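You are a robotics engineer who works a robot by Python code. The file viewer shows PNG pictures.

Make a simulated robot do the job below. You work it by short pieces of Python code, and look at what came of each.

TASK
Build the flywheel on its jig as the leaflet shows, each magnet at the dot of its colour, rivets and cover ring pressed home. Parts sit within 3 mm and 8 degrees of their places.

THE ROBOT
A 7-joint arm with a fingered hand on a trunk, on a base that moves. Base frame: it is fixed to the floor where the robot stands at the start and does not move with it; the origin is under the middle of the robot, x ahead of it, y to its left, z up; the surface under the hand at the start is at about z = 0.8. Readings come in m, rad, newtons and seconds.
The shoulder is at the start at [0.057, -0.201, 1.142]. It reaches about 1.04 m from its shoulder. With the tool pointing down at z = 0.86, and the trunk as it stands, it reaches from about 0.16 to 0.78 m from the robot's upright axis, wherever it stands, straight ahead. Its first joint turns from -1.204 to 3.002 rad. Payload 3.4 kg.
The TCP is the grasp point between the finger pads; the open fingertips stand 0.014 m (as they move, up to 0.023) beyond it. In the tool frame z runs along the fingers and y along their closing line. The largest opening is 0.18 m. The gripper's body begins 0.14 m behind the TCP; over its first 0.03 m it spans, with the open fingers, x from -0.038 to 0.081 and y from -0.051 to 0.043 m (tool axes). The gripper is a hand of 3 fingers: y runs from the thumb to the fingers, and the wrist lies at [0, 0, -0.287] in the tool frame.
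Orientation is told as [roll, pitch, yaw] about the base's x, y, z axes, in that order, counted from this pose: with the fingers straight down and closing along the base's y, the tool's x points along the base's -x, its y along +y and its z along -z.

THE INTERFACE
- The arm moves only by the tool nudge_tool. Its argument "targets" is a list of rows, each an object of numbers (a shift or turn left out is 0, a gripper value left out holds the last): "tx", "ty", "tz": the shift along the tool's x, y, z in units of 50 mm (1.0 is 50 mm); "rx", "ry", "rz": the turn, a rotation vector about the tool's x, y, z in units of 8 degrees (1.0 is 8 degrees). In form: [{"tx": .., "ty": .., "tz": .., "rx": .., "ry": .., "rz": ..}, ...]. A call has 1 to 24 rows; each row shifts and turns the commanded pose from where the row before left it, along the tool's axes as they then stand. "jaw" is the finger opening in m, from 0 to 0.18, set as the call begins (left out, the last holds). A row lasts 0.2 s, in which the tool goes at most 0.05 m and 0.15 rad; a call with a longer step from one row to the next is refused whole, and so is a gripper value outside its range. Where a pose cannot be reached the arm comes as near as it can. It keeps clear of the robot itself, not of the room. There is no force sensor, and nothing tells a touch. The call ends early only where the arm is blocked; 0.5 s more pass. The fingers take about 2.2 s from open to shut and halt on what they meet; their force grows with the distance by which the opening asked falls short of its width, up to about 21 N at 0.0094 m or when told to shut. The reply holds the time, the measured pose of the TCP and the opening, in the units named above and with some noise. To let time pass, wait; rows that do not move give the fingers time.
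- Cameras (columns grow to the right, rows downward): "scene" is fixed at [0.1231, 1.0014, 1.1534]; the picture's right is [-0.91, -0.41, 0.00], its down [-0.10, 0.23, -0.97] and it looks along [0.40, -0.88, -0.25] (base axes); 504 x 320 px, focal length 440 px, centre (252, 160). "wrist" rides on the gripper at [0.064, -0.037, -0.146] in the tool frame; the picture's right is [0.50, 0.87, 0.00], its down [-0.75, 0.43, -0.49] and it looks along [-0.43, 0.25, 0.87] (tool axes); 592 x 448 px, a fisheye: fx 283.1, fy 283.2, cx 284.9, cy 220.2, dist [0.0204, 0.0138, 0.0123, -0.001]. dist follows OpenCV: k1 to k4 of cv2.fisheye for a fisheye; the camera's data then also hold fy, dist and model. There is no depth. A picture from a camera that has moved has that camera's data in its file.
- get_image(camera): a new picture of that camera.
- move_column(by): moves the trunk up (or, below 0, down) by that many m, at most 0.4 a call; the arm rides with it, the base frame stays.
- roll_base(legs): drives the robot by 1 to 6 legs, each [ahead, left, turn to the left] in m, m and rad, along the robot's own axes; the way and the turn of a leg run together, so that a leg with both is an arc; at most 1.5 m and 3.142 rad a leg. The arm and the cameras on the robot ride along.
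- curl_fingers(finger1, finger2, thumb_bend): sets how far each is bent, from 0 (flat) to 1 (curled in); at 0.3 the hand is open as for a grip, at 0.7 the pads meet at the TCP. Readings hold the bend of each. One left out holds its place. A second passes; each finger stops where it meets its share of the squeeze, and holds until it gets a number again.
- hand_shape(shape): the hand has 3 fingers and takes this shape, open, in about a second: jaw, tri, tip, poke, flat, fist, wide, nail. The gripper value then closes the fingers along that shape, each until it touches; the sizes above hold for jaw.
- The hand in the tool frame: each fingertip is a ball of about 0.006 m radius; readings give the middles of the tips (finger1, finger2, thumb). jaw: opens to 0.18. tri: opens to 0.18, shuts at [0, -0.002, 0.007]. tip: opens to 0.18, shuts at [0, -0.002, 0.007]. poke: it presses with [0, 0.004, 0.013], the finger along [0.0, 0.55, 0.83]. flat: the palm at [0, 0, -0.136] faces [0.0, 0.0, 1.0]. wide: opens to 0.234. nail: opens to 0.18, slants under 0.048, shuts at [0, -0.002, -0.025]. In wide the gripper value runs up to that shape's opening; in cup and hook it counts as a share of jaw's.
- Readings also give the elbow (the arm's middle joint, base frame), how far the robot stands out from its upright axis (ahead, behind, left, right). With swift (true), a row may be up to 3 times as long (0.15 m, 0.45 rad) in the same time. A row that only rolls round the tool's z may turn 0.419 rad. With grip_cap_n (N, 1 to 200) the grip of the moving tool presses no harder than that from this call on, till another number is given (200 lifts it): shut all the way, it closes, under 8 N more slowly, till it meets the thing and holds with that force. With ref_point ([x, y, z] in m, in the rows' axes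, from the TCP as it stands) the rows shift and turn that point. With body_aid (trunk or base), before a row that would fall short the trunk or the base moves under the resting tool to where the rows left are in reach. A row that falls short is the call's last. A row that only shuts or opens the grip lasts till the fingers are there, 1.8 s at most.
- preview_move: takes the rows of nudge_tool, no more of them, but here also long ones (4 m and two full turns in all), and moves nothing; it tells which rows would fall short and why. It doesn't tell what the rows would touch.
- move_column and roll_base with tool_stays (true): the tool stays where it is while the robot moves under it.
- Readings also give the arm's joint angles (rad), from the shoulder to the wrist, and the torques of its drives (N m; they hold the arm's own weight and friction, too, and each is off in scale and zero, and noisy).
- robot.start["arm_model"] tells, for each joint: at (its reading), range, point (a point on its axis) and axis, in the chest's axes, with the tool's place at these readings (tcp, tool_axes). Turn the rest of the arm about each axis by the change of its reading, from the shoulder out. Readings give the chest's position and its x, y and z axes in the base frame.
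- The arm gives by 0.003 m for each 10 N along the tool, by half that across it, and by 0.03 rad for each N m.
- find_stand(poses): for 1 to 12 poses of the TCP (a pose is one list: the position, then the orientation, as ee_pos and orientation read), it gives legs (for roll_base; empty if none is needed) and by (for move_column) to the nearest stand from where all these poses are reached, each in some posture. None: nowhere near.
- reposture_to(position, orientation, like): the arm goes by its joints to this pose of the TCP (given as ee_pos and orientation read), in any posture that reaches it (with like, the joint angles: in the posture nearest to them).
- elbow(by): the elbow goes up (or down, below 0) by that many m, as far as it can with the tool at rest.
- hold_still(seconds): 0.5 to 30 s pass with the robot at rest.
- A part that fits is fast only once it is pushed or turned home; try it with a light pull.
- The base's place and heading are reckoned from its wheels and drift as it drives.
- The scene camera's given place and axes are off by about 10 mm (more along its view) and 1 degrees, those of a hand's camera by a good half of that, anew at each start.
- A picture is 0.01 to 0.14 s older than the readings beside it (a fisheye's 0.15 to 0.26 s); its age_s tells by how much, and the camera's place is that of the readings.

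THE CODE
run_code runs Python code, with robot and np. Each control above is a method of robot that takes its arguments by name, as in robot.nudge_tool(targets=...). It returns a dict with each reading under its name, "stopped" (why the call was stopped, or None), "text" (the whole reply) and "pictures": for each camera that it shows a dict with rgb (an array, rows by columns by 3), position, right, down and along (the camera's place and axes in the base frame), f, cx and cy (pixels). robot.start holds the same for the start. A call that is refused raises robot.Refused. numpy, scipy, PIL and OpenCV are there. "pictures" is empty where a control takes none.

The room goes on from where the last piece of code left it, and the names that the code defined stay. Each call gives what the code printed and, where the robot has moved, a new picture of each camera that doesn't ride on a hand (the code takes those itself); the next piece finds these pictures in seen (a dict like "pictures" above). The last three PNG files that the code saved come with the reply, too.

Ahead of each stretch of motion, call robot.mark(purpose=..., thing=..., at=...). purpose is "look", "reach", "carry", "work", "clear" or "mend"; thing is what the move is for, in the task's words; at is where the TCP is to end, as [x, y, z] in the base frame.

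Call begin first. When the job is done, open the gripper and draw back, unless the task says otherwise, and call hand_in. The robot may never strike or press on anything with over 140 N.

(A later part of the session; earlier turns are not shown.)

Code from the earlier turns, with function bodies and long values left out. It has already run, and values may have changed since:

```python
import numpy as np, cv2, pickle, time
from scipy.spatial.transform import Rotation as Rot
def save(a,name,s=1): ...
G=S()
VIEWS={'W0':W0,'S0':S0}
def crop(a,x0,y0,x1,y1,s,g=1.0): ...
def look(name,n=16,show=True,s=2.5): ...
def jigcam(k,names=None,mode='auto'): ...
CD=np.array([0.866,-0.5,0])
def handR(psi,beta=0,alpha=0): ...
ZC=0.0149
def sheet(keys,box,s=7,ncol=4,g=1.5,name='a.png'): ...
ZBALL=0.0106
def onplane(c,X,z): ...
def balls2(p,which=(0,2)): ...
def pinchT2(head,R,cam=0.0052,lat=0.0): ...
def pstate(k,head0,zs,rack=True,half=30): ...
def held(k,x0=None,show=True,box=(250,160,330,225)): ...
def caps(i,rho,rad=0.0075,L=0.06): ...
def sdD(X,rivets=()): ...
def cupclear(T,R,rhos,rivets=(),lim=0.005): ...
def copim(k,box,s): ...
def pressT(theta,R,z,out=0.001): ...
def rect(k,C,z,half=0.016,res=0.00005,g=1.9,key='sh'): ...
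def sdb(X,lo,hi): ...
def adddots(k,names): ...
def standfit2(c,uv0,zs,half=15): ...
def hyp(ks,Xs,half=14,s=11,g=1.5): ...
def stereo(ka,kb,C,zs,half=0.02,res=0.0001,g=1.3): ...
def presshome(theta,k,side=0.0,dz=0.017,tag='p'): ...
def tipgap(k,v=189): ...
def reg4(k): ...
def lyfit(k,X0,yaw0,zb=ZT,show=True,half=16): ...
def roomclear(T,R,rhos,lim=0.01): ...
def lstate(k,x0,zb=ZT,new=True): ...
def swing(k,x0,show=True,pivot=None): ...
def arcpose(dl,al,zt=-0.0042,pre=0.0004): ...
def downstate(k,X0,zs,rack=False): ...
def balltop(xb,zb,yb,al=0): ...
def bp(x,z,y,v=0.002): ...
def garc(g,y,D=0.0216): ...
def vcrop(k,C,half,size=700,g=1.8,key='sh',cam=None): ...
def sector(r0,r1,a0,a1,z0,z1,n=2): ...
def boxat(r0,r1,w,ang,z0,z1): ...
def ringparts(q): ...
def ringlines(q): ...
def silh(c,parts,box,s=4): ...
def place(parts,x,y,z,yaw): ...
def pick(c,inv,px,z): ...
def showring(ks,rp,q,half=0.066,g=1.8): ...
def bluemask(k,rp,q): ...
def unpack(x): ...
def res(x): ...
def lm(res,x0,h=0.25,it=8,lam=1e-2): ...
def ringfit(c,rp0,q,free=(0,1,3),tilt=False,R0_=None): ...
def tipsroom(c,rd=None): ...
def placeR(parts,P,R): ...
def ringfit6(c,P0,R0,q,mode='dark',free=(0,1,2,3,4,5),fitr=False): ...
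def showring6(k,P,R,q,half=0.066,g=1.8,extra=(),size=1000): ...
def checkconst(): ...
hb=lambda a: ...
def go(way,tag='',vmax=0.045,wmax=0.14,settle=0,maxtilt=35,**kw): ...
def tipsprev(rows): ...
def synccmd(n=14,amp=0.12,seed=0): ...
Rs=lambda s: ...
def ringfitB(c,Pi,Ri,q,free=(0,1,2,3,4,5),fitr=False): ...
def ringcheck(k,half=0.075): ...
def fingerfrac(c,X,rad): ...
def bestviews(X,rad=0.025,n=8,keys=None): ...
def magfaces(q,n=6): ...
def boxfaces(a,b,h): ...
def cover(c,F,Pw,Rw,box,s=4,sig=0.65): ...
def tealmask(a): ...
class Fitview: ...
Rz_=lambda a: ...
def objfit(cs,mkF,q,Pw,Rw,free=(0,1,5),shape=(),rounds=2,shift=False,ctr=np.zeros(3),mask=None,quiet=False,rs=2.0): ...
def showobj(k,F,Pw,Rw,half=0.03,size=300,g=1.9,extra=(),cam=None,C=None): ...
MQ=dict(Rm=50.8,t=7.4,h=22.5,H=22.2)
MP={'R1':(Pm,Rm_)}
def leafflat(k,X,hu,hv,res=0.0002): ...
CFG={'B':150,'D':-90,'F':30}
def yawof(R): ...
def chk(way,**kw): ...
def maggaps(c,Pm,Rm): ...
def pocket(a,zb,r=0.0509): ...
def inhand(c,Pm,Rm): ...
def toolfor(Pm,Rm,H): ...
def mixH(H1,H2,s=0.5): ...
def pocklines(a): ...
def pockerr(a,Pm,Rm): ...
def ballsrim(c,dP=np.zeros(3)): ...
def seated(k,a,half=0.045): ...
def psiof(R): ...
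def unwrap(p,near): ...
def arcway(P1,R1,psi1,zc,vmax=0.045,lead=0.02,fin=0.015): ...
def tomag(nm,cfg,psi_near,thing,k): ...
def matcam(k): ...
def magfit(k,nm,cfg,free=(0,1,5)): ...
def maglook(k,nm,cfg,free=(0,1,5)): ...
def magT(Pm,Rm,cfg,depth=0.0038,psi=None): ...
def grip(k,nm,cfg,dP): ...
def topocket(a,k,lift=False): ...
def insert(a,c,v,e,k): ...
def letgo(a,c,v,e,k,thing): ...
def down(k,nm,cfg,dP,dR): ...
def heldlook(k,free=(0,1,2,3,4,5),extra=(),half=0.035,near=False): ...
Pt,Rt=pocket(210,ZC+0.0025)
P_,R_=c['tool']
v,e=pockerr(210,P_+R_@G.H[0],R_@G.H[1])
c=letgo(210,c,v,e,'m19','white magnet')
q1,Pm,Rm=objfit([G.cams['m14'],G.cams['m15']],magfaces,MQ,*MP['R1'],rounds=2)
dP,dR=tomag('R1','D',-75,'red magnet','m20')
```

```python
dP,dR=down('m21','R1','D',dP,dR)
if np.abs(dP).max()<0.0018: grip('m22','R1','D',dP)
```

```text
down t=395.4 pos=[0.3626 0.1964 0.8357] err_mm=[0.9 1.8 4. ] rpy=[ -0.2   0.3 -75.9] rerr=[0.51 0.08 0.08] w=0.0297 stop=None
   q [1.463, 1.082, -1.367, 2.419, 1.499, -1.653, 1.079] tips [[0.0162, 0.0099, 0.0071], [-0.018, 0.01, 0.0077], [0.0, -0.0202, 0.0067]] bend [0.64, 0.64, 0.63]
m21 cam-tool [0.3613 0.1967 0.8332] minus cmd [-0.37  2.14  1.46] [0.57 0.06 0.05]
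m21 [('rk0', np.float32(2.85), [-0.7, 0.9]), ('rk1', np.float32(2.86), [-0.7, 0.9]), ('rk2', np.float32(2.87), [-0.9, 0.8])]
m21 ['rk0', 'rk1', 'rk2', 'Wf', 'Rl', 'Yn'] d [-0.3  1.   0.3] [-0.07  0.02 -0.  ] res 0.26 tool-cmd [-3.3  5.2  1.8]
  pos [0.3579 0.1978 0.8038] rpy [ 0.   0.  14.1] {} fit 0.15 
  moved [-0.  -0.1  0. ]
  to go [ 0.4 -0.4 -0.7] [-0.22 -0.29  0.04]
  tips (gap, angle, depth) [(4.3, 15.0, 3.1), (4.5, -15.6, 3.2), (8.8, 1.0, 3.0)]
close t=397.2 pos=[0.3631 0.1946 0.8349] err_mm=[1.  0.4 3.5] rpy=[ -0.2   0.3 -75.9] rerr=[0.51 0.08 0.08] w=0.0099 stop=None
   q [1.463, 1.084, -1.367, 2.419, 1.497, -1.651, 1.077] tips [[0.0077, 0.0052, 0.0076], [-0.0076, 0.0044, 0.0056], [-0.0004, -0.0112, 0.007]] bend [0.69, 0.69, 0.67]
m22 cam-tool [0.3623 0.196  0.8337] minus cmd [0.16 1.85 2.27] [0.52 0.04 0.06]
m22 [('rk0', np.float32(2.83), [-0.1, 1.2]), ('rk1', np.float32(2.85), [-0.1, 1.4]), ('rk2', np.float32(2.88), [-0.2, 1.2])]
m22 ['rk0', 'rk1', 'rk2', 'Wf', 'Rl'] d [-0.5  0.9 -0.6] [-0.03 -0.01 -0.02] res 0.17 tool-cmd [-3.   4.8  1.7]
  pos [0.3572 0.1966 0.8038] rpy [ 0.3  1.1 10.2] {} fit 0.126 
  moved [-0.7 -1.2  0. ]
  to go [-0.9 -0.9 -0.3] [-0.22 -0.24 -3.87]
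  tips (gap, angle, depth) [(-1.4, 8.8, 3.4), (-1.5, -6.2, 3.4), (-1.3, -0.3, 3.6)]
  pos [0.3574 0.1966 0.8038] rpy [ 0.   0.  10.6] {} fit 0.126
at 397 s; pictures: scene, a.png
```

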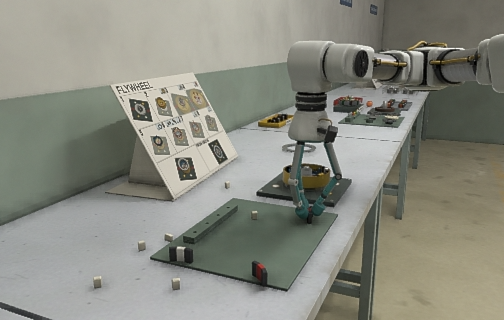

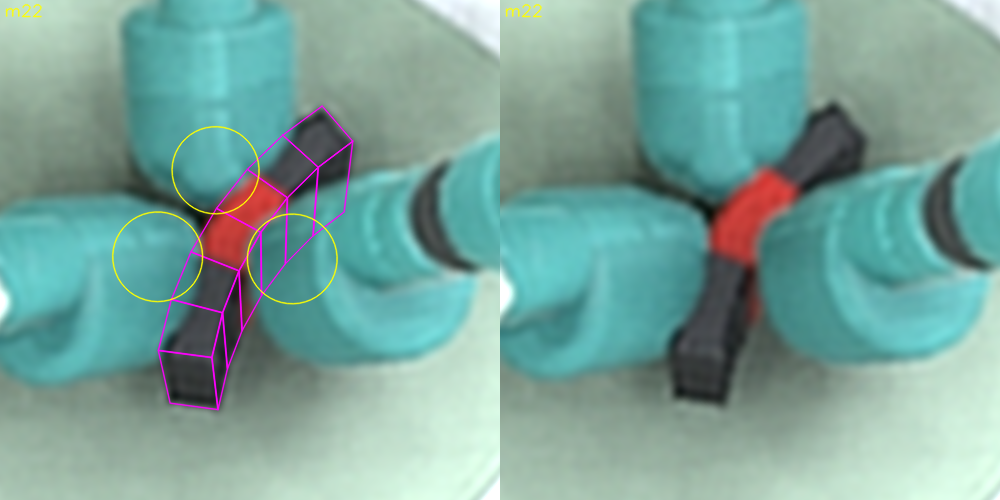

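```python
Tp,Rp=toolfor(*pocket(90,0.0395+0.003),G.H)
robot.mark(purpose='carry',thing='red magnet',at=(Tp-G.offj-[0,0,0.015]).tolist())
r=go([(G.P+[0,0,0.006],None,0.003),(G.P+[0,0,0.028],None,0.011)],'lift',settle=3)
c,Pm,Rm=heldlook('m23',free=(0,1,3,4,5))
```

```text
lift t=398.7 pos=[0.3627 0.1944 0.8618] err_mm=[0.6 0.2 2.4] rpy=[ -0.2   0.3 -75.9] rerr=[0.51 0.08 0.08] w=0.0106 stop=None
   q [1.51, 1.08, -1.323, 2.419, 1.576, -1.691, 1.084] tips [[0.007, 0.0036, 0.0063], [-0.0076, 0.0044, 0.0056], [-0.0004, -0.0112, 0.007]] bend [0.69, 0.69, 0.67]
m23 cam-tool [0.3621 0.1947 0.8603] minus cmd [-0.04  0.56  0.9 ] [0.55 0.09 0.09]
m23 [('rk0', np.float32(2.79), [-1.9, 0.6]), ('rk1', np.float32(2.76), [-2.0, 0.7]), ('rk2', np.float32(2.82), [-2.0, 0.5])]
m23 ['rk0', 'rk1', 'rk2', 'Wf', 'Rl', 'Yn'] d [0.3 2.  0.6] [-0.02 -0.05 -0.03] res 0.16 tool-cmd [-2.4  4.6  1.5]
  pos [0.3576 0.1967 0.8316] rpy [ 1.6  0.2 12. ] {} fit 0.124 
  vs expected [-0.4  0.3  0. ] [1.5 0.5 1.4]
  tips (gap, angle, depth) [(-2.5, 8.0, 3.7), (-1.3, -6.4, 3.4), (-1.7, 0.1, 3.5)]
at 399 s; pictures: scene, a.png
```

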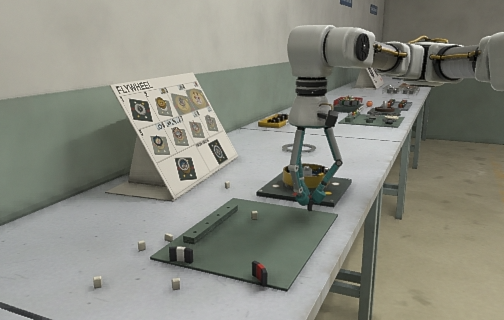

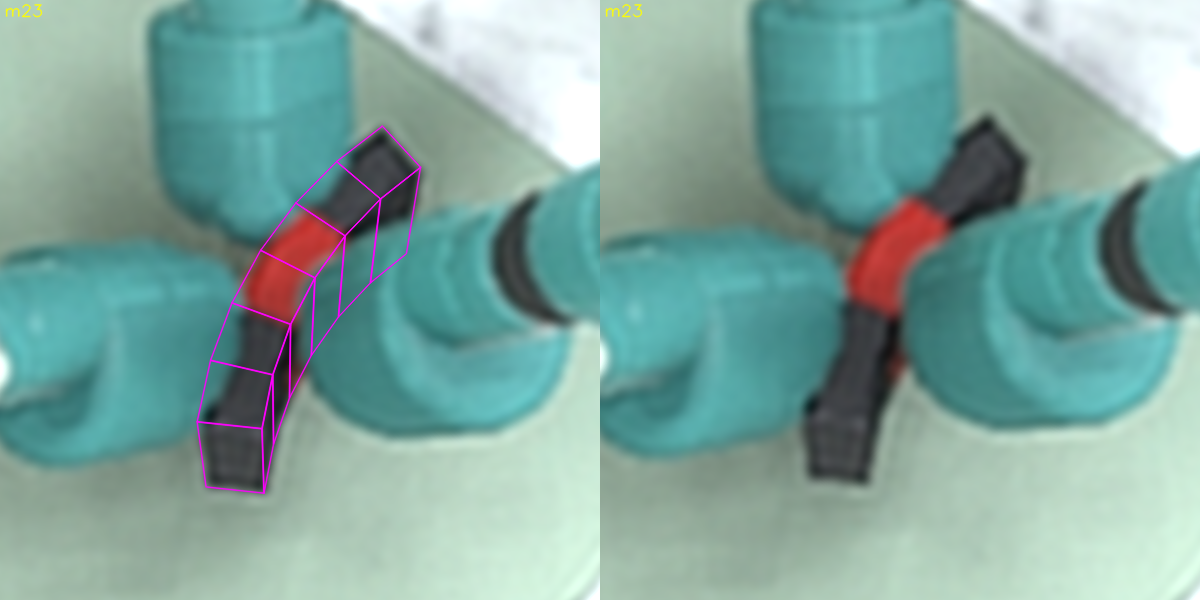

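```python
for k in('m22','m23'):
    cc=G.cams[k]; P_,R_=cc['tool']; q1,Pa,Ra=objfit([cc],magfaces,MQ,P_+R_@G.H[0],R_@G.H[1],rounds=2,free=(0,1,2,5),quiet=True); print(k,np.round(inhand(cc,Pa,Ra)[0]*1e3,1))
look('m23b',n=16,show=False)
sheet(['m3','m10','m22','m23','m23b'],(245,145,335,235),4,5,2.2,'a.png')
```

```text
m22 [-2.1 -2.2 29.3]
m23 [-2.3 -2.3 30.2]
m23b cam-tool [0.3621 0.1947 0.8603] minus cmd [-0.04  0.56  0.9 ] [0.55 0.09 0.09]
at 399 s; pictures: a.png
```

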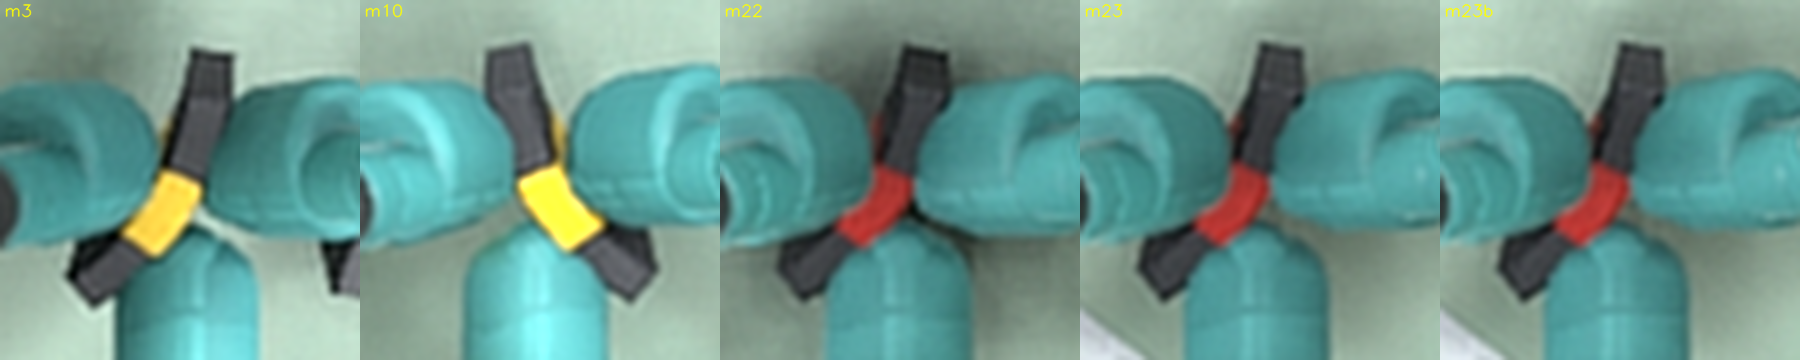

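```python
G.H=mixH(G.H,inhand(c,Pm,Rm),0.6)
c,v,e=topocket(90,'m24')
```

```text
carry t=402.0 pos=[0.4263 0.0471 0.8837] err_mm=[ 0.4 -0.1  2.4] rpy=[-0.3 -0.7  2.7] rerr=[ 0.19  0.   -0.16] w=0.0111 stop=None
   q [1.511, 1.262, -1.283, 2.143, 1.571, -1.696, -0.744] tips [[0.007, 0.0036, 0.0063], [-0.0082, 0.004, 0.0055], [-0.0004, -0.0112, 0.007]] bend [0.69, 0.69, 0.67]
m24 cam-tool [0.4244 0.0478 0.8819] minus cmd [-1.48  0.55  0.63] [ 0.24  0.05 -0.27]
m24 ['L5', 'L6', 'L7', 'Yn', 'Wn', 'Rr'] d [0.8 0.1 0.6] [-0.01  0.03  0.05] res 0.22 tool-cmd [-3.3  2.7  1.2]
  pos [0.4249 0.0472 0.8532] rpy [ 0.1  0.2 90.3] {} fit 0.169 
  vs expected [ 0.  -0.3  0. ] [ 0.  -0.   0.3]
  tips (gap, angle, depth) [(-2.3, 7.9, 3.6), (-1.4, -7.0, 3.4), (-1.9, 0.0, 3.5)]
  bottom: radial -0.6 tangential 0.5 height 26.3; tilt about n 0.1, top outward 0.2, yaw 0.1
at 402 s; pictures: scene, a.png
```

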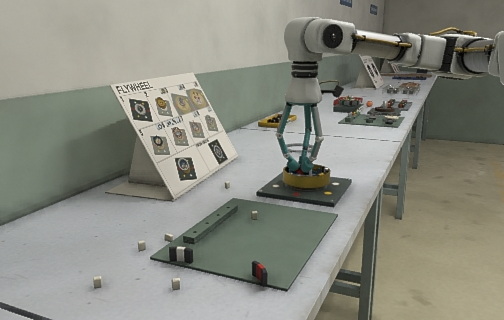

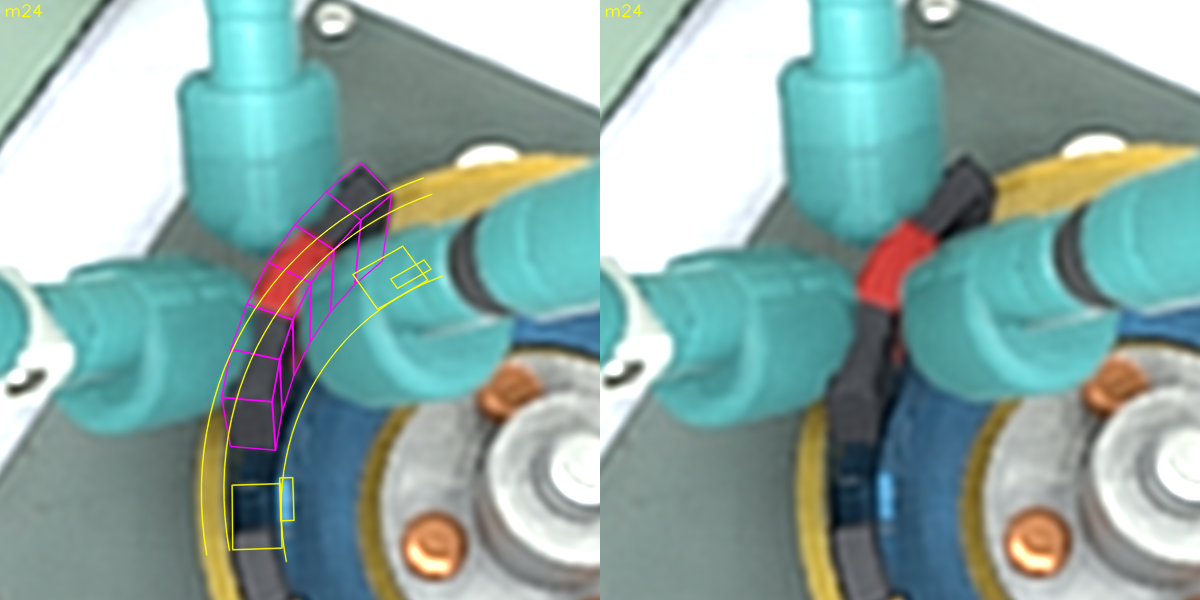

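```python
G.H=inhand(c,*c['mag'])
c,v,e=insert(90,c,v,e,'m25'); P_,R_=c['tool']; v2,e2=pockerr(90,P_+R_@G.H[0],R_@G.H[1])
```

```text
in t=403.7 pos=[0.4253 0.0478 0.867 ] err_mm=[-1.2  0.1  1.7] rpy=[-0.3 -0.7  2.7] rerr=[ 0.19  0.   -0.07] w=0.0111 stop=None
   q [1.482, 1.262, -1.295, 2.147, 1.541, -1.667, -0.744] tips [[0.007, 0.0036, 0.0063], [-0.0082, 0.004, 0.0055], [-0.0004, -0.0112, 0.007]] bend [0.69, 0.69, 0.67]
  F [0.2 0.5 0.3]
m25 cam-tool [0.4263 0.0487 0.8657] minus cmd [-0.16  0.95  0.36] [ 0.21  0.08 -0.1 ]
m25 ['L5', 'L7', 'Yn', 'Wn', 'Rr'] d [-0.7  0.3  0.5] [-0.    0.01 -0.05] res 0.09 tool-cmd [-3.4  3.3  0.9]
  pos [0.4253 0.0483 0.837 ] rpy [ 0.1  0.2 90.8] {} fit 0.211 
  vs expected [-0.  0.  0.] [ 0.  -0.   0.5]
  tips (gap, angle, depth) [(-2.2, 7.9, 3.6), (-1.4, -7.0, 3.4), (-1.9, 0.1, 3.5)]
  bottom: radial 0.5 tangential 0.1 height 10.0; tilt about n 0.1, top outward 0.2, yaw 0.6
  rim clearance [0.4, 0.6, 7.0]
  bottom: radial 0.5 tangential 0.1 height 10.0; tilt about n 0.1, top outward 0.2, yaw 0.1
at 404 s; pictures: scene, a.png
```

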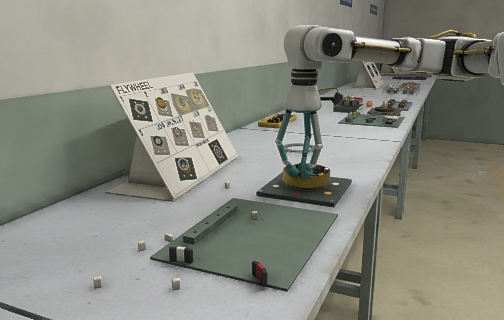

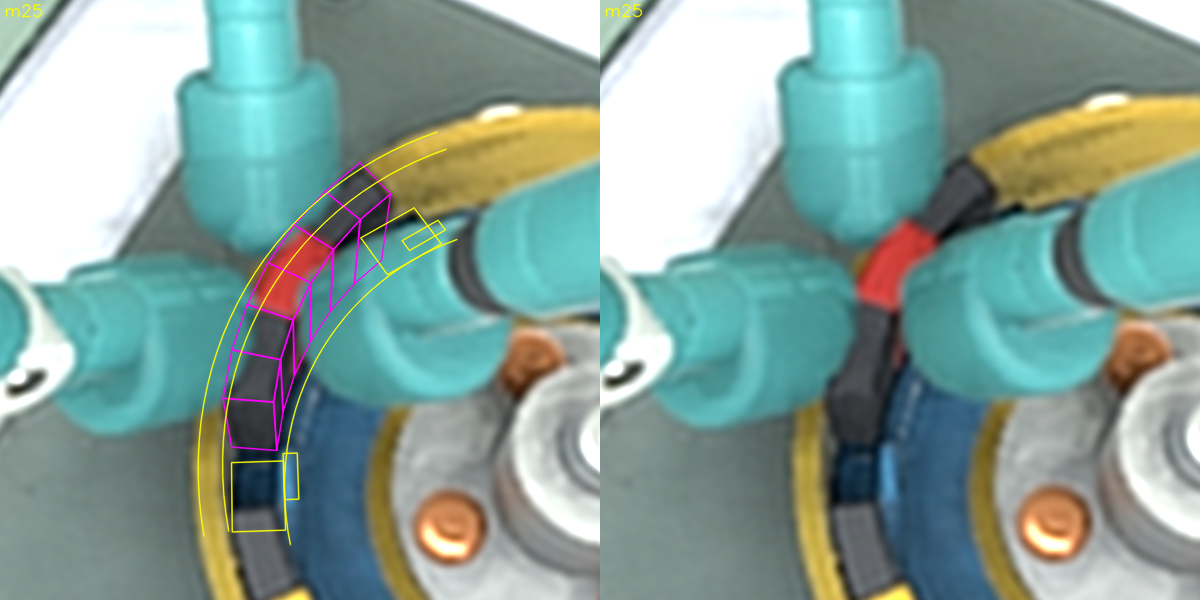

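```python
c=letgo(90,c,v2,e2,'m26','red magnet')
```

```text
open t=405.5 pos=[0.4253 0.0479 0.8671] err_mm=[-1.2  0.2  1.8] rpy=[-0.3 -0.7  2.7] rerr=[ 0.19  0.   -0.07] w=0.0276 stop=None
   q [1.484, 1.262, -1.295, 2.147, 1.541, -1.667, -0.744] tips [[0.0167, 0.0099, 0.0067], [-0.0187, 0.0102, 0.0064], [-0.0007, -0.0203, 0.0074]] bend [0.64, 0.64, 0.64]
m26 cam-tool [0.4263 0.0487 0.8658] minus cmd [-0.17  0.96  0.47] [ 0.21  0.08 -0.11]
m26 ['L5', 'L6', 'L7', 'Yn', 'Wn', 'Rr'] d [-0.8  0.3  0.6] [ 0.01  0.   -0.04] res 0.19 tool-cmd [-3.6  3.3  1. ]
at 406 s; pictures: scene, a.png
```

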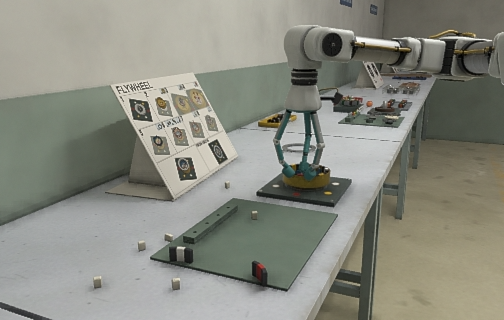

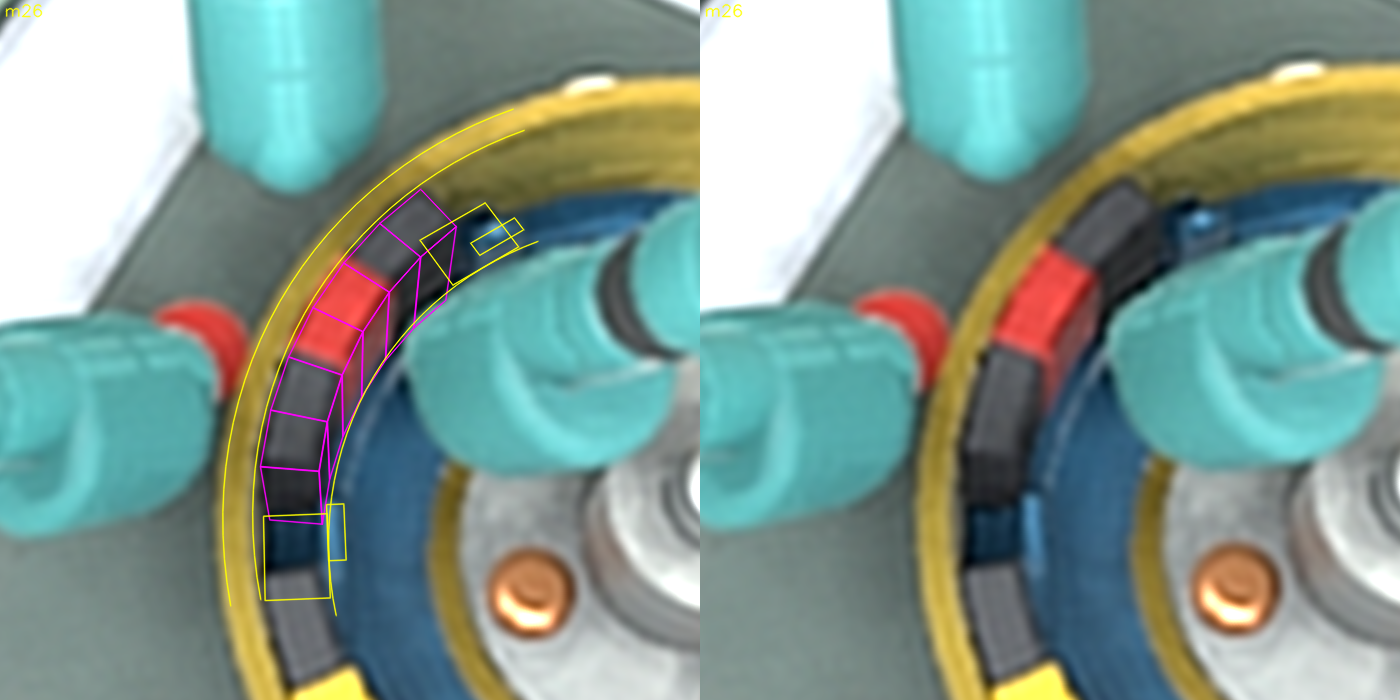

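```python
def magT(Pm,Rm,cfg,depth=0.0044,psi=None):
    R=handR(yawof(Rm)+CFG[cfg]); C=Pm+Rm[:,0]*0.0022+[0,0,MQ['H']*1e-3-depth]
    return C-R@(-CD*0.0015+[0,0,ZBALL]),R
G.psi=psiof(G.R); G.offm=np.array([-0.003,0.0045,0.0017])
dP,dR=tomag('W2','F',-50,'white magnet','m27')
save(crop(VIEWS['m27']['sh'],0,0,592,448,2,1.3),'b.png')
```

```text
reach t=408.8 pos=[0.503  0.4457 0.8528] err_mm=[-0.7  2.4  5.3] rpy=[  0.2   0.1 -50.1] rerr=[ 0.2  -0.06  0.07] w=0.0273 stop=None
   q [1.564, 0.323, -1.414, 1.752, 1.463, -1.703, 0.719] tips [[0.0167, 0.0099, 0.0067], [-0.0168, 0.0099, 0.0079], [-0.0007, -0.0203, 0.0074]] bend [0.64, 0.64, 0.64]
m27 cam-tool [0.5024 0.4439 0.8504] minus cmd [-1.27  0.6   2.9 ] [ 0.16 -0.06 -0.08]
m27 [('rk0', np.float32(2.88), [-2.0, 0.5]), ('rk2', np.float32(2.96), [1.7, 0.8]), ('rk3', np.float32(2.66), [-1.0, 0.0])]
m27 ['rk0', 'rk3'] d [0.  1.9 0.2] [-0.04 -0.    0.04] res 0.06 tool-cmd [-3.8  4.6  3.1]
  pos [0.5017 0.4477 0.8038] rpy [  0.    0.  -78.4] {} fit 0.192 
  moved [-0.  -1.8  0. ]
  to go [  0.9  -1.9 -18.4] [-0.12  0.06  1.85]
  tips (gap, angle, depth) [(9.6, 0.7, -14.0), (2.8, 14.8, -14.0), (3.4, -16.4, -13.9)]
at 409 s; pictures: scene, a.png, b.png
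```

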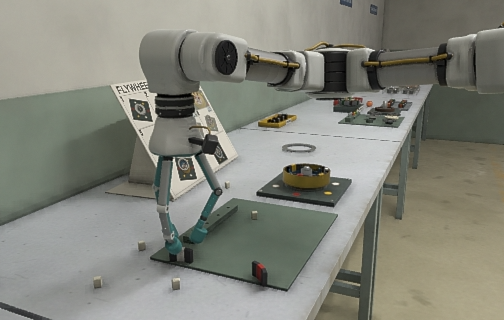

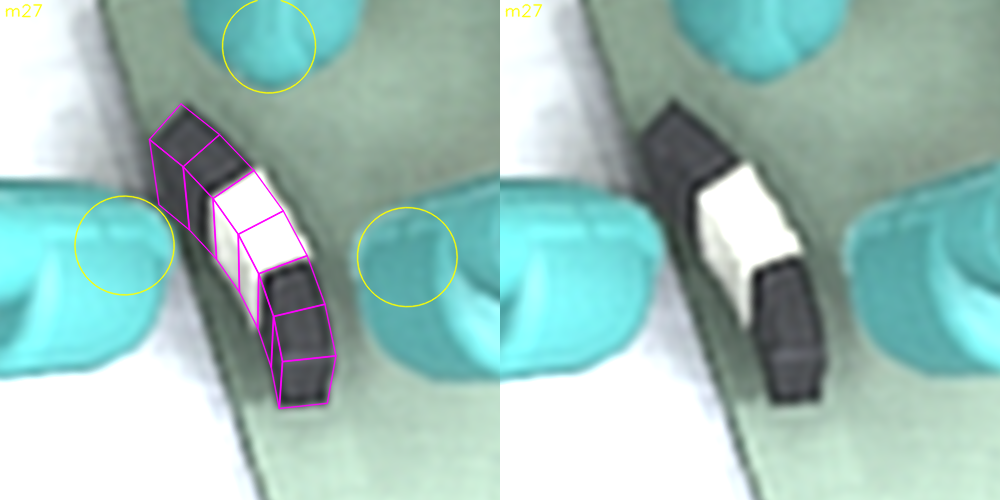

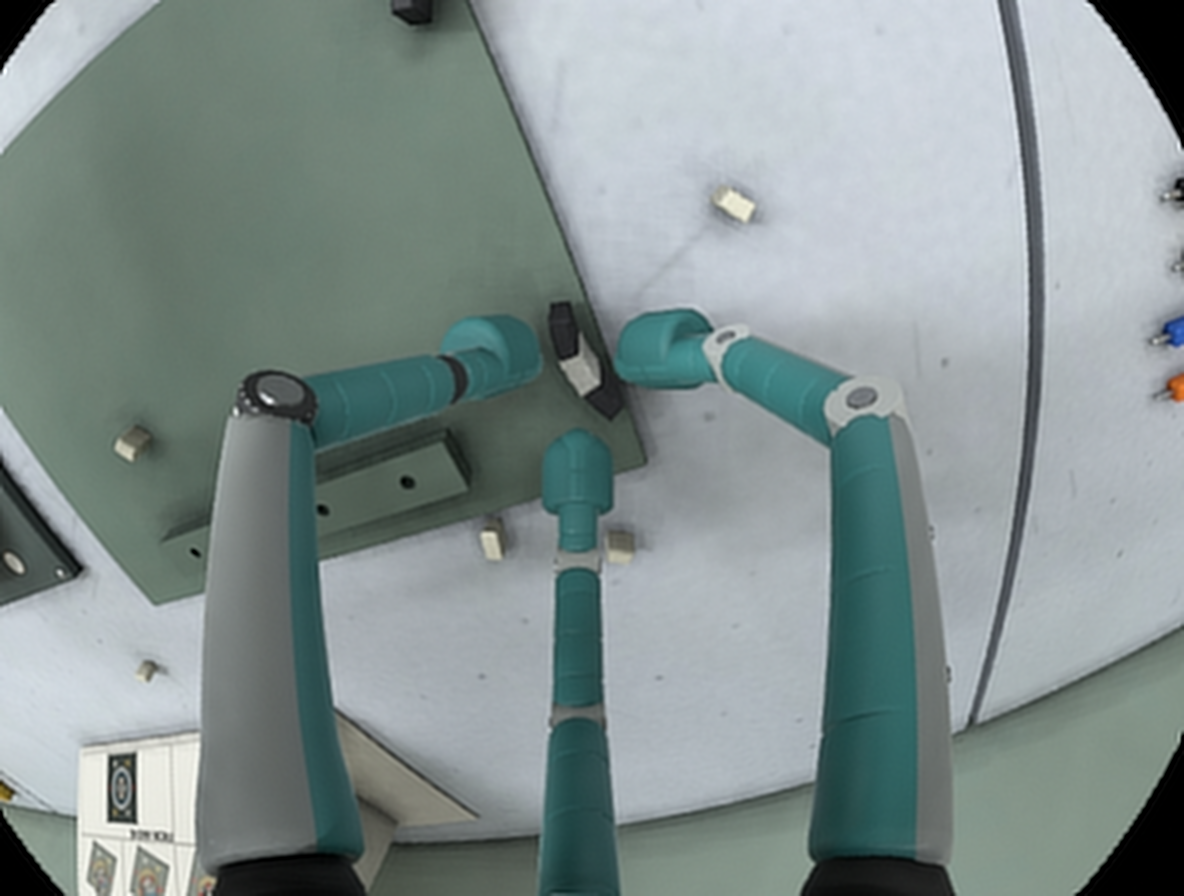

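```python
dP,dR=down('m28','W2','F',dP,dR)
if np.abs(dP).max()<0.0018: grip('m29','W2','F',dP)
```

```text
down t=410.1 pos=[0.5048 0.4431 0.8353] err_mm=[0.2 1.7 5.9] rpy=[  0.2   0.2 -48.4] rerr=[ 0.36 -0.07 -0.  ] w=0.0273 stop=None
   q [1.539, 0.328, -1.429, 1.749, 1.436, -1.681, 0.677] tips [[0.0167, 0.0099, 0.0067], [-0.0168, 0.0099, 0.0079], [-0.0007, -0.0203, 0.0074]] bend [0.64, 0.64, 0.64]
m28 cam-tool [0.5047 0.4417 0.8336] minus cmd [0.1  0.35 4.21] [ 0.51 -0.13 -0.01]
m28 [('rk0', np.float32(2.93), [-1.8, 2.1]), ('rk2', np.float32(2.97), [1.7, 0.8]), ('rk3', np.float32(2.68), [-0.8, 1.2])]
m28 ['rk0', 'rk3'] d [-1.1  2.  -0.5] [-0.04  0.    0.03] res 0.07 tool-cmd [-3.5  4.5  3.7]
  pos [0.5017 0.4476 0.8038] rpy [  0.    0.  -78.4] {} fit 0.284 
  moved [ 0.  -0.1  0. ]
  to go [-0.3  0.1 -0.9] [-0.35  0.07 -0.06]
  tips (gap, angle, depth) [(7.5, 0.8, 3.3), (4.6, 15.4, 3.5), (5.7, -14.9, 3.6)]
close t=411.9 pos=[0.504  0.4428 0.8334] err_mm=[-0.3  1.3  4.4] rpy=[  0.2   0.2 -48.4] rerr=[ 0.36 -0.07 -0.  ] w=0.0111 stop=None
   q [1.538, 0.326, -1.429, 1.749, 1.435, -1.681, 0.679] tips [[0.0095, 0.0053, 0.0067], [-0.0078, 0.0042, 0.0071], [-0.0001, -0.0109, 0.0073]] bend [0.68, 0.69, 0.67]
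m29 cam-tool [0.5043 0.4422 0.8331] minus cmd [0.01 0.68 4.19] [ 0.53 -0.15 -0.01]
m29 [('rk0', np.float32(2.89), [-2.1, 2.2]), ('rk2', np.float32(2.38), [-2.6, 0.9]), ('rk3', np.float32(2.72), [-0.9, 1.4])]
m29 ['rk0', 'rk2', 'rk3'] d [-0.7  2.  -1. ] [-0.05  0.    0.04] res 1.07 tool-cmd [-3.3  4.7  3.2]
  pos [0.5003 0.4479 0.8038] rpy [  0.9  -0.4 -77.3] {} fit 0.178 
  moved [-1.4  0.2  0. ]
  to go [-1.7 -0.1  0. ] [-0.35  0.08  1.06]
  tips (gap, angle, depth) [(-1.4, 2.7, 4.3), (-1.4, 9.2, 4.6), (-1.1, -7.3, 4.4)]
  pos [0.5    0.4479 0.8038] rpy [  0.    0.  -77.3] {} fit 0.174
at 412 s; pictures: scene, a.png
```

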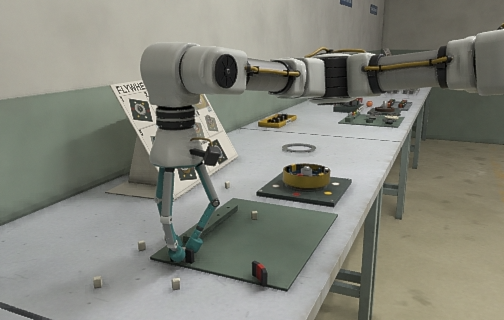

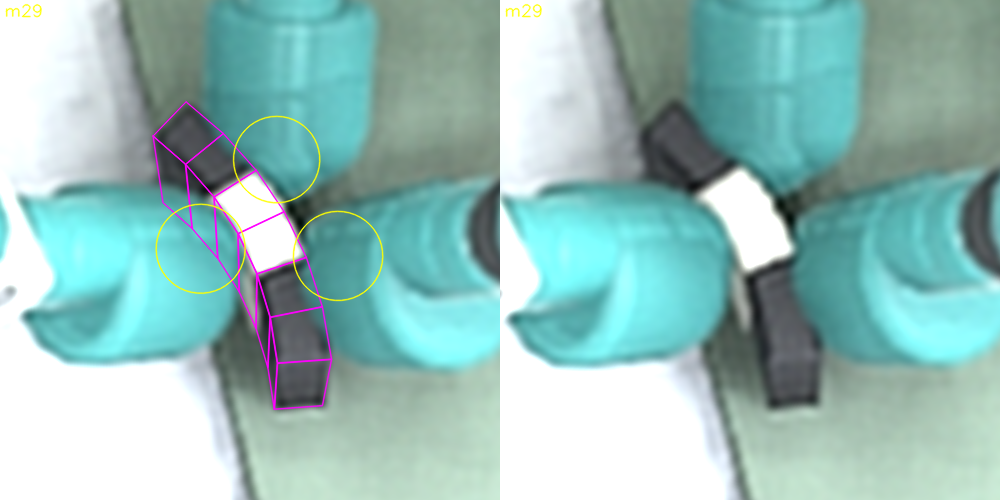

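```python
G.psi=psiof(G.R); G.offj=np.array([-0.003,0.0028,0.0])
Tp,Rp=toolfor(*pocket(30,0.0395+0.003),G.H)
robot.mark(purpose='carry',thing='white magnet',at=(Tp-G.offj-[0,0,0.015]).tolist())
c,v,e=topocket(30,'m30',lift=True)
```

```text
carry t=416.8 pos=[0.4734 0.0222 0.8826] err_mm=[-0.1  1.2  2.2] rpy=[ 0.3  0.2 59.1] rerr=[ 0.38  0.   -0.02] w=0.0103 stop=None
   q [1.529, 1.18, -1.295, 1.937, 1.555, -1.717, -1.855] tips [[0.0085, 0.0048, 0.0071], [-0.0078, 0.0042, 0.0071], [-0.0003, -0.0121, 0.0071]] bend [0.68, 0.69, 0.67]
m30 cam-tool [0.4722 0.0214 0.882 ] minus cmd [-1.31  0.39  1.59] [0.22 0.01 0.02]
m30 ['L6', 'Yf', 'Wn', 'Rr'] d [ 1.3  0.3 -0.2] [ 0.01 -0.03 -0.02] res 0.04 tool-cmd [-2.6  2.8  1.3]
  pos [0.4696 0.0218 0.8534] rpy [-0.2  0.1 28.4] {} fit 0.293 
  vs expected [-0.  -0.4  0. ] [-0.  -0.  -1.8]
  tips (gap, angle, depth) [(-2.6, 2.8, 4.4), (-1.5, 9.7, 4.4), (0.1, -7.5, 4.5)]
  bottom: radial -0.3 tangential -0.6 height 26.5; tilt about n -0.2, top outward 0.1, yaw -1.8
at 417 s; pictures: scene, a.png
```

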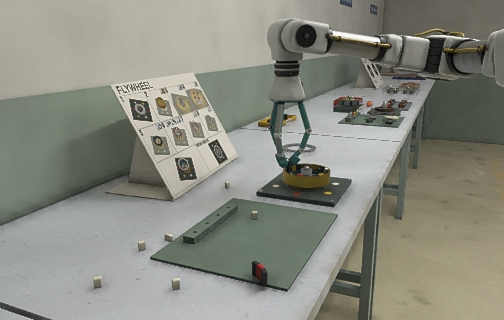

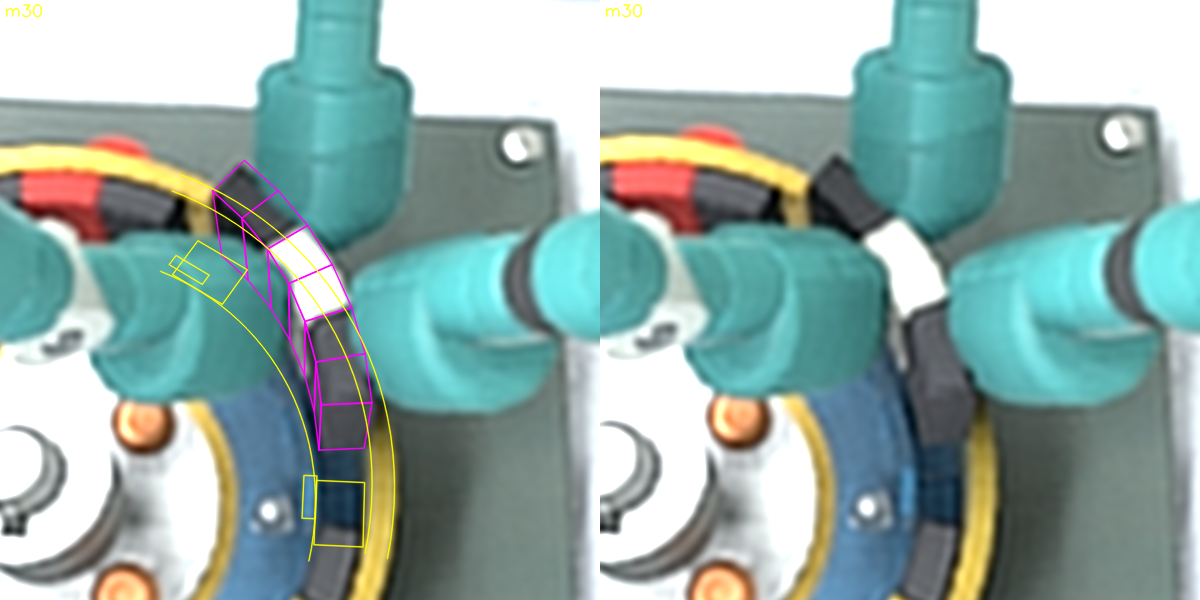

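```python
G.H=mixH(G.H,inhand(c,*c['mag']),0.7); P_,R_=c['tool']; v,e=pockerr(30,P_+R_@G.H[0],R_@G.H[1])
c,v,e=insert(30,c,v+[0.3,0,0],e,'m31'); P_,R_=c['tool']; v2,e2=pockerr(30,P_+R_@G.H[0],R_@G.H[1])
```

```text
bottom: radial -0.3 tangential -0.5 height 26.5; tilt about n -0.2, top outward 0.1, yaw -1.3
in t=418.6 pos=[0.4732 0.0206 0.8658] err_mm=[ 0.1 -0.8  0.7] rpy=[ 0.3  0.2 60.2] rerr=[ 0.4   0.06 -0.26] w=0.0106 stop=None
   q [1.503, 1.182, -1.304, 1.941, 1.534, -1.689, -1.873] tips [[0.0098, 0.0048, 0.0067], [-0.0078, 0.0042, 0.0071], [-0.0003, -0.0121, 0.0071]] bend [0.68, 0.69, 0.67]
  F [ 0.4 -0.  -0.5]
m31 cam-tool [0.4721 0.0225 0.8657] minus cmd [-0.99  1.06  0.53] [ 0.33  0.04 -0.18]
m31 ['L6', 'Yf', 'Wn', 'Rr'] d [ 1.2 -0.1  0.1] [ 0.    0.02 -0.05] res 0.1 tool-cmd [-2.4  3.1  0.6]
  pos [0.4694 0.0225 0.8374] rpy [-0.   0.1 30.2] {} fit 0.324 
  vs expected [-0.  -0.2  0. ] [0.  0.  0.3]
  tips (gap, angle, depth) [(-1.5, 2.2, 4.4), (-1.3, 9.6, 4.4), (-0.0, -7.6, 4.5)]
  bottom: radial -0.1 tangential 0.0 height 10.4; tilt about n -0.0, top outward 0.1, yaw 0.0
  rim clearance [7.7, 0.0, 0.2]
  bottom: radial -0.1 tangential 0.2 height 10.4; tilt about n -0.0, top outward 0.1, yaw -0.2
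at 419 s; pictures: scene, a.png
```

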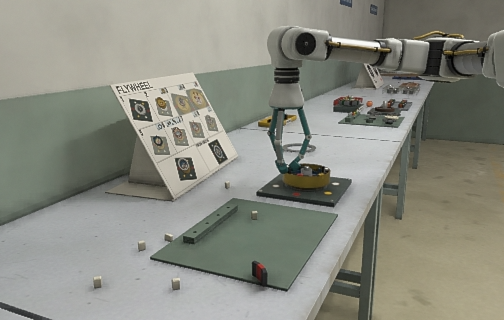

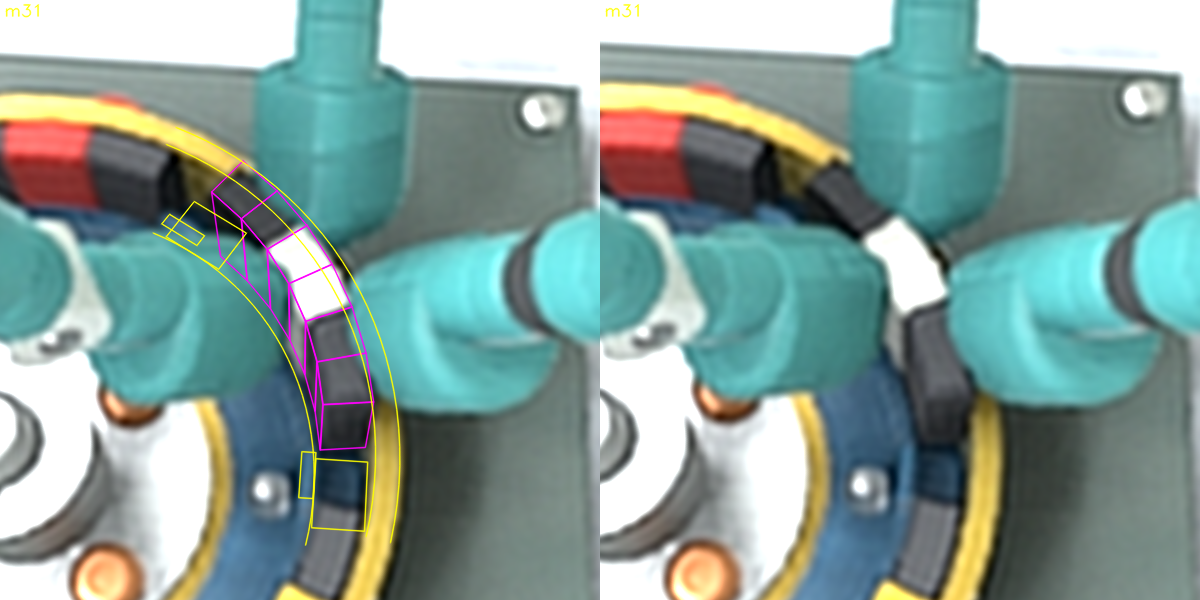

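```python
c=letgo(30,c,v,e,'m32','white magnet')
```

```text
open t=420.3 pos=[0.4732 0.0207 0.8661] err_mm=[ 0.1 -0.7  1. ] rpy=[ 0.3  0.2 60.2] rerr=[ 0.4   0.06 -0.26] w=0.0289 stop=None
   q [1.503, 1.182, -1.304, 1.941, 1.534, -1.689, -1.873] tips [[0.0183, 0.0095, 0.0069], [-0.0175, 0.0093, 0.0071], [0.0004, -0.0196, 0.0072]] bend [0.64, 0.64, 0.63]
m32 cam-tool [0.4721 0.0226 0.866 ] minus cmd [-0.99  1.16  0.83] [ 0.33  0.04 -0.17]
m32 ['L6', 'Yf', 'Wn', 'Rr'] d [ 1.  -0.7  0.2] [ 0.    0.02 -0.06] res 0.09 tool-cmd [-2.6  2.6  1. ]
at 420 s; pictures: scene, a.png
```

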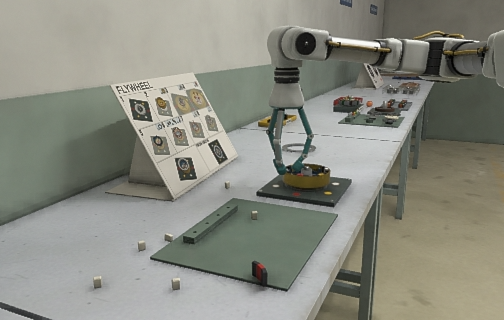

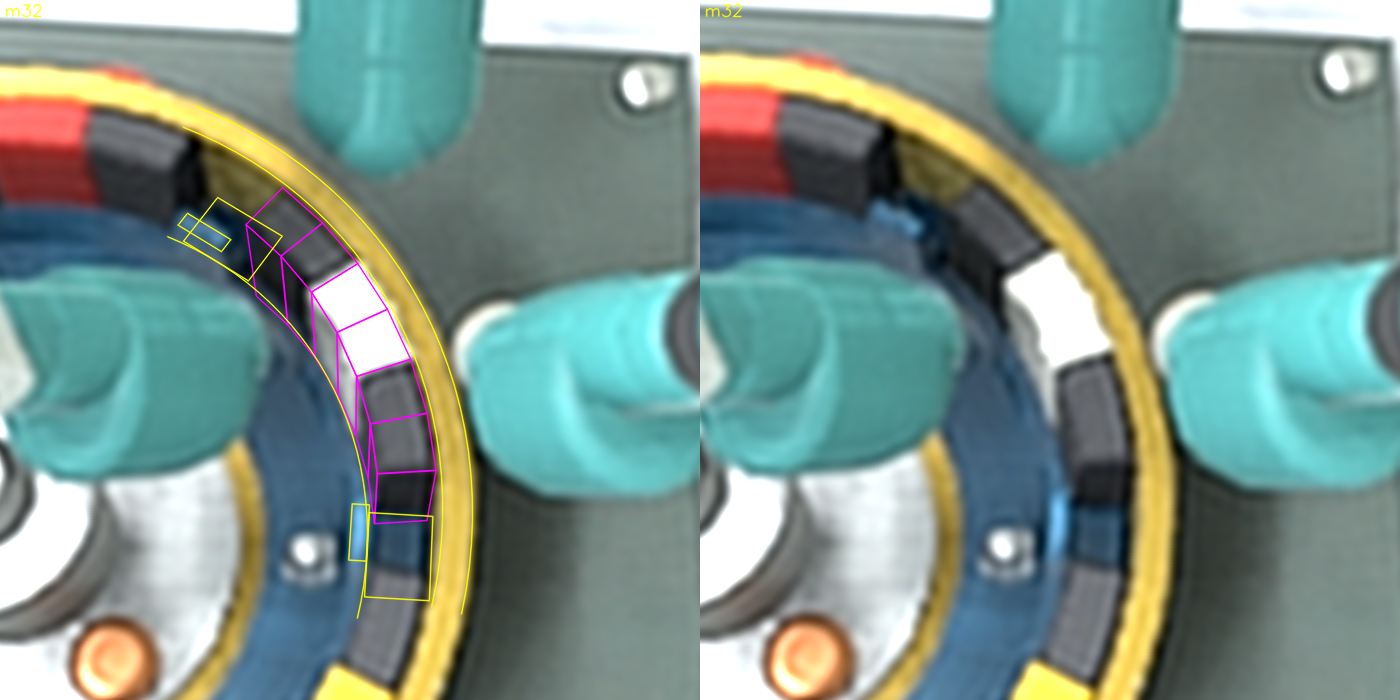

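```python
G.psi=psiof(G.R); G.offm=np.array([-0.0035,0.004,0.0028])
dP,dR=tomag('R2','B',20,'red magnet','m33')
save(crop(VIEWS['m33']['sh'],0,0,592,448,2,1.3),'b.png')
```

```text
reach t=423.8 pos=[0.356  0.4449 0.8494] err_mm=[0.5 0.  3. ] rpy=[ 0.2 -0.1 19.8] rerr=[ 0.24  0.02 -0.11] w=0.0289 stop=None
   q [1.55, 0.407, -1.44, 2.22, 1.506, -1.709, -0.117] tips [[0.0183, 0.0095, 0.0069], [-0.0175, 0.0093, 0.0071], [0.0004, -0.0196, 0.0072]] bend [0.64, 0.64, 0.63]
m33 cam-tool [0.3539 0.4452 0.8498] minus cmd [-1.62  0.3   3.44] [0.15 0.13 0.11]
m33 [('rk0', np.float32(2.78), [-1.0, -1.4]), ('rk1', np.float32(2.79), [-1.0, -1.2]), ('rk2', np.float32(2.77), [-0.7, -1.1])]
m33 ['rk0', 'rk1', 'rk2'] d [-0.3  1.6  0.6] [ 0.02 -0.01 -0.01] res 0.09 tool-cmd [-4.5  4.   4. ]
  pos [0.3551 0.4507 0.8038] rpy [   0.     0.  -127.8] {} fit 0.225 
  moved [ 0.7 -1.   0. ]
  to go [  1.8  -1.1 -18.2] [-0.17 -0.12  2.13]
  tips (gap, angle, depth) [(6.3, -17.3, -13.9), (7.7, -1.1, -13.8), (5.2, 12.6, -13.8)]
at 424 s; pictures: scene, a.png, b.png
```

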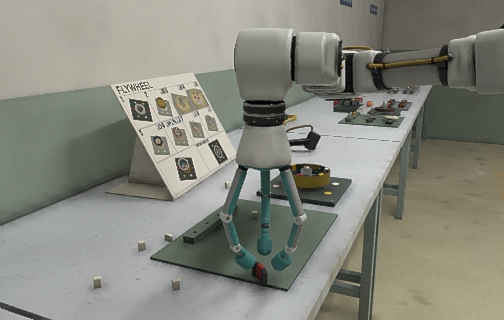

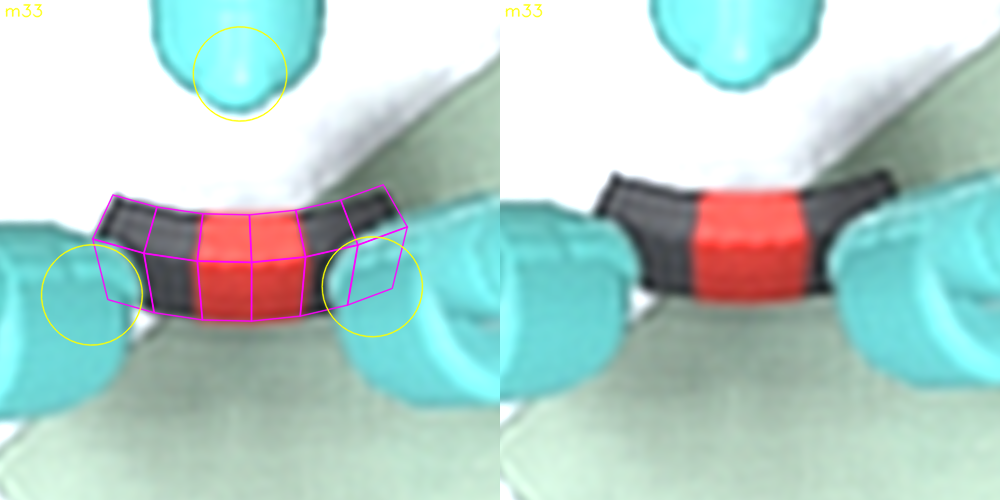

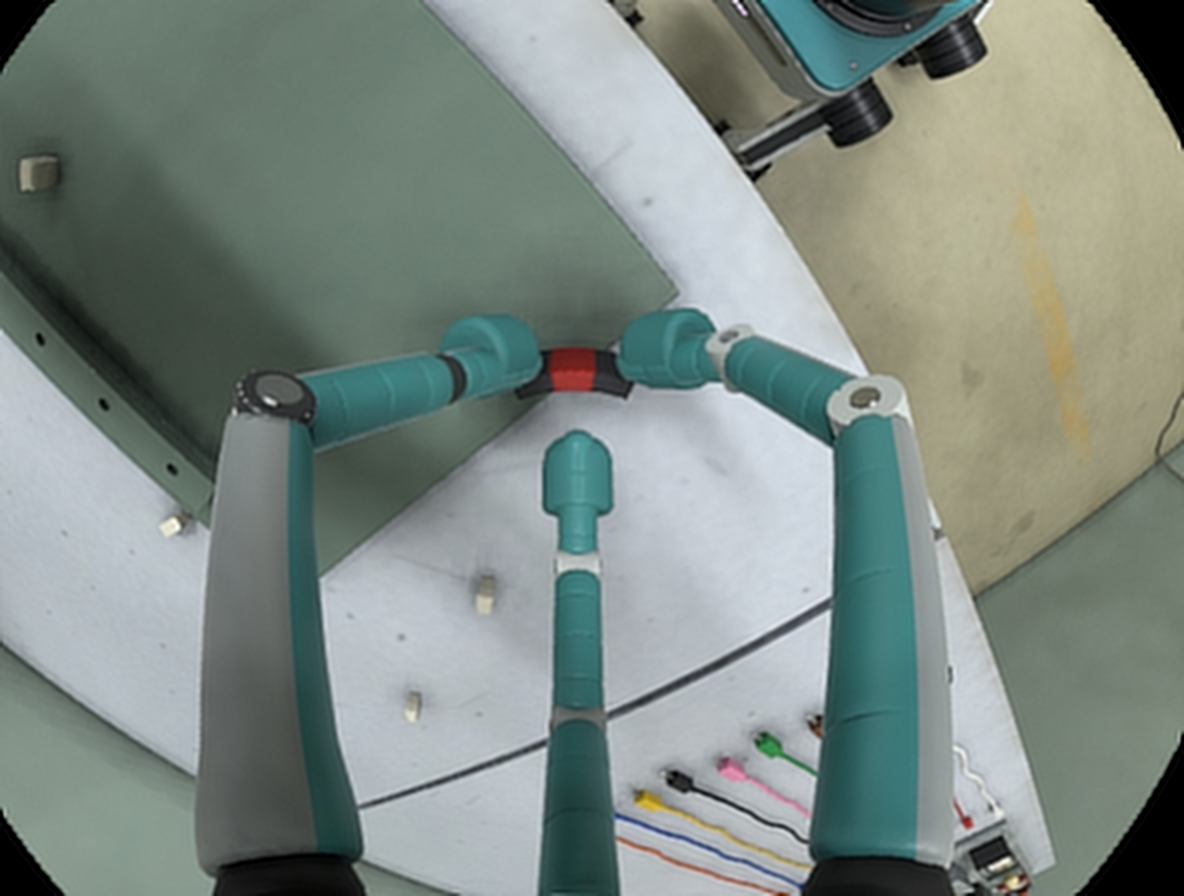

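```python
dP,dR=down('m34','R2','B',dP,dR)
```

```text
down t=425.1 pos=[0.3589 0.4445 0.8322] err_mm=[1.6 0.7 3.7] rpy=[ 0.2  0.1 21.8] rerr=[ 0.34  0.31 -0.23] w=0.0289 stop=None
   q [1.524, 0.41, -1.466, 2.211, 1.464, -1.691, -0.166] tips [[0.0183, 0.0095, 0.0069], [-0.0175, 0.0093, 0.0071], [0.0004, -0.0196, 0.0072]] bend [0.64, 0.64, 0.63]
m34 cam-tool [0.3566 0.4465 0.8323] minus cmd [-0.75  2.77  3.86] [ 0.52  0.29 -0.12]
m34 [('rk0', np.float32(2.83), [0.3, -0.1]), ('rk1', np.float32(2.78), [0.2, -0.1])]
m34 ['rk0', 'rk1'] d [ 0.3 -0.1  0.1] [ 0.01 -0.   -0.  ] res 0.03 tool-cmd [-3.   4.7  3.9]
  pos [0.3558 0.4509 0.8038] rpy [   0.     0.  -128.4] {} fit 0.204 
  moved [0.7 0.2 0. ]
  to go [-0.8 -0.5 -0.2] [-0.36 -0.17 -0.3 ]
  tips (gap, angle, depth) [(5.1, -15.1, 4.1), (8.9, 1.5, 4.1), (4.0, 15.4, 4.3)]
at 425 s; pictures: scene, a.png
```

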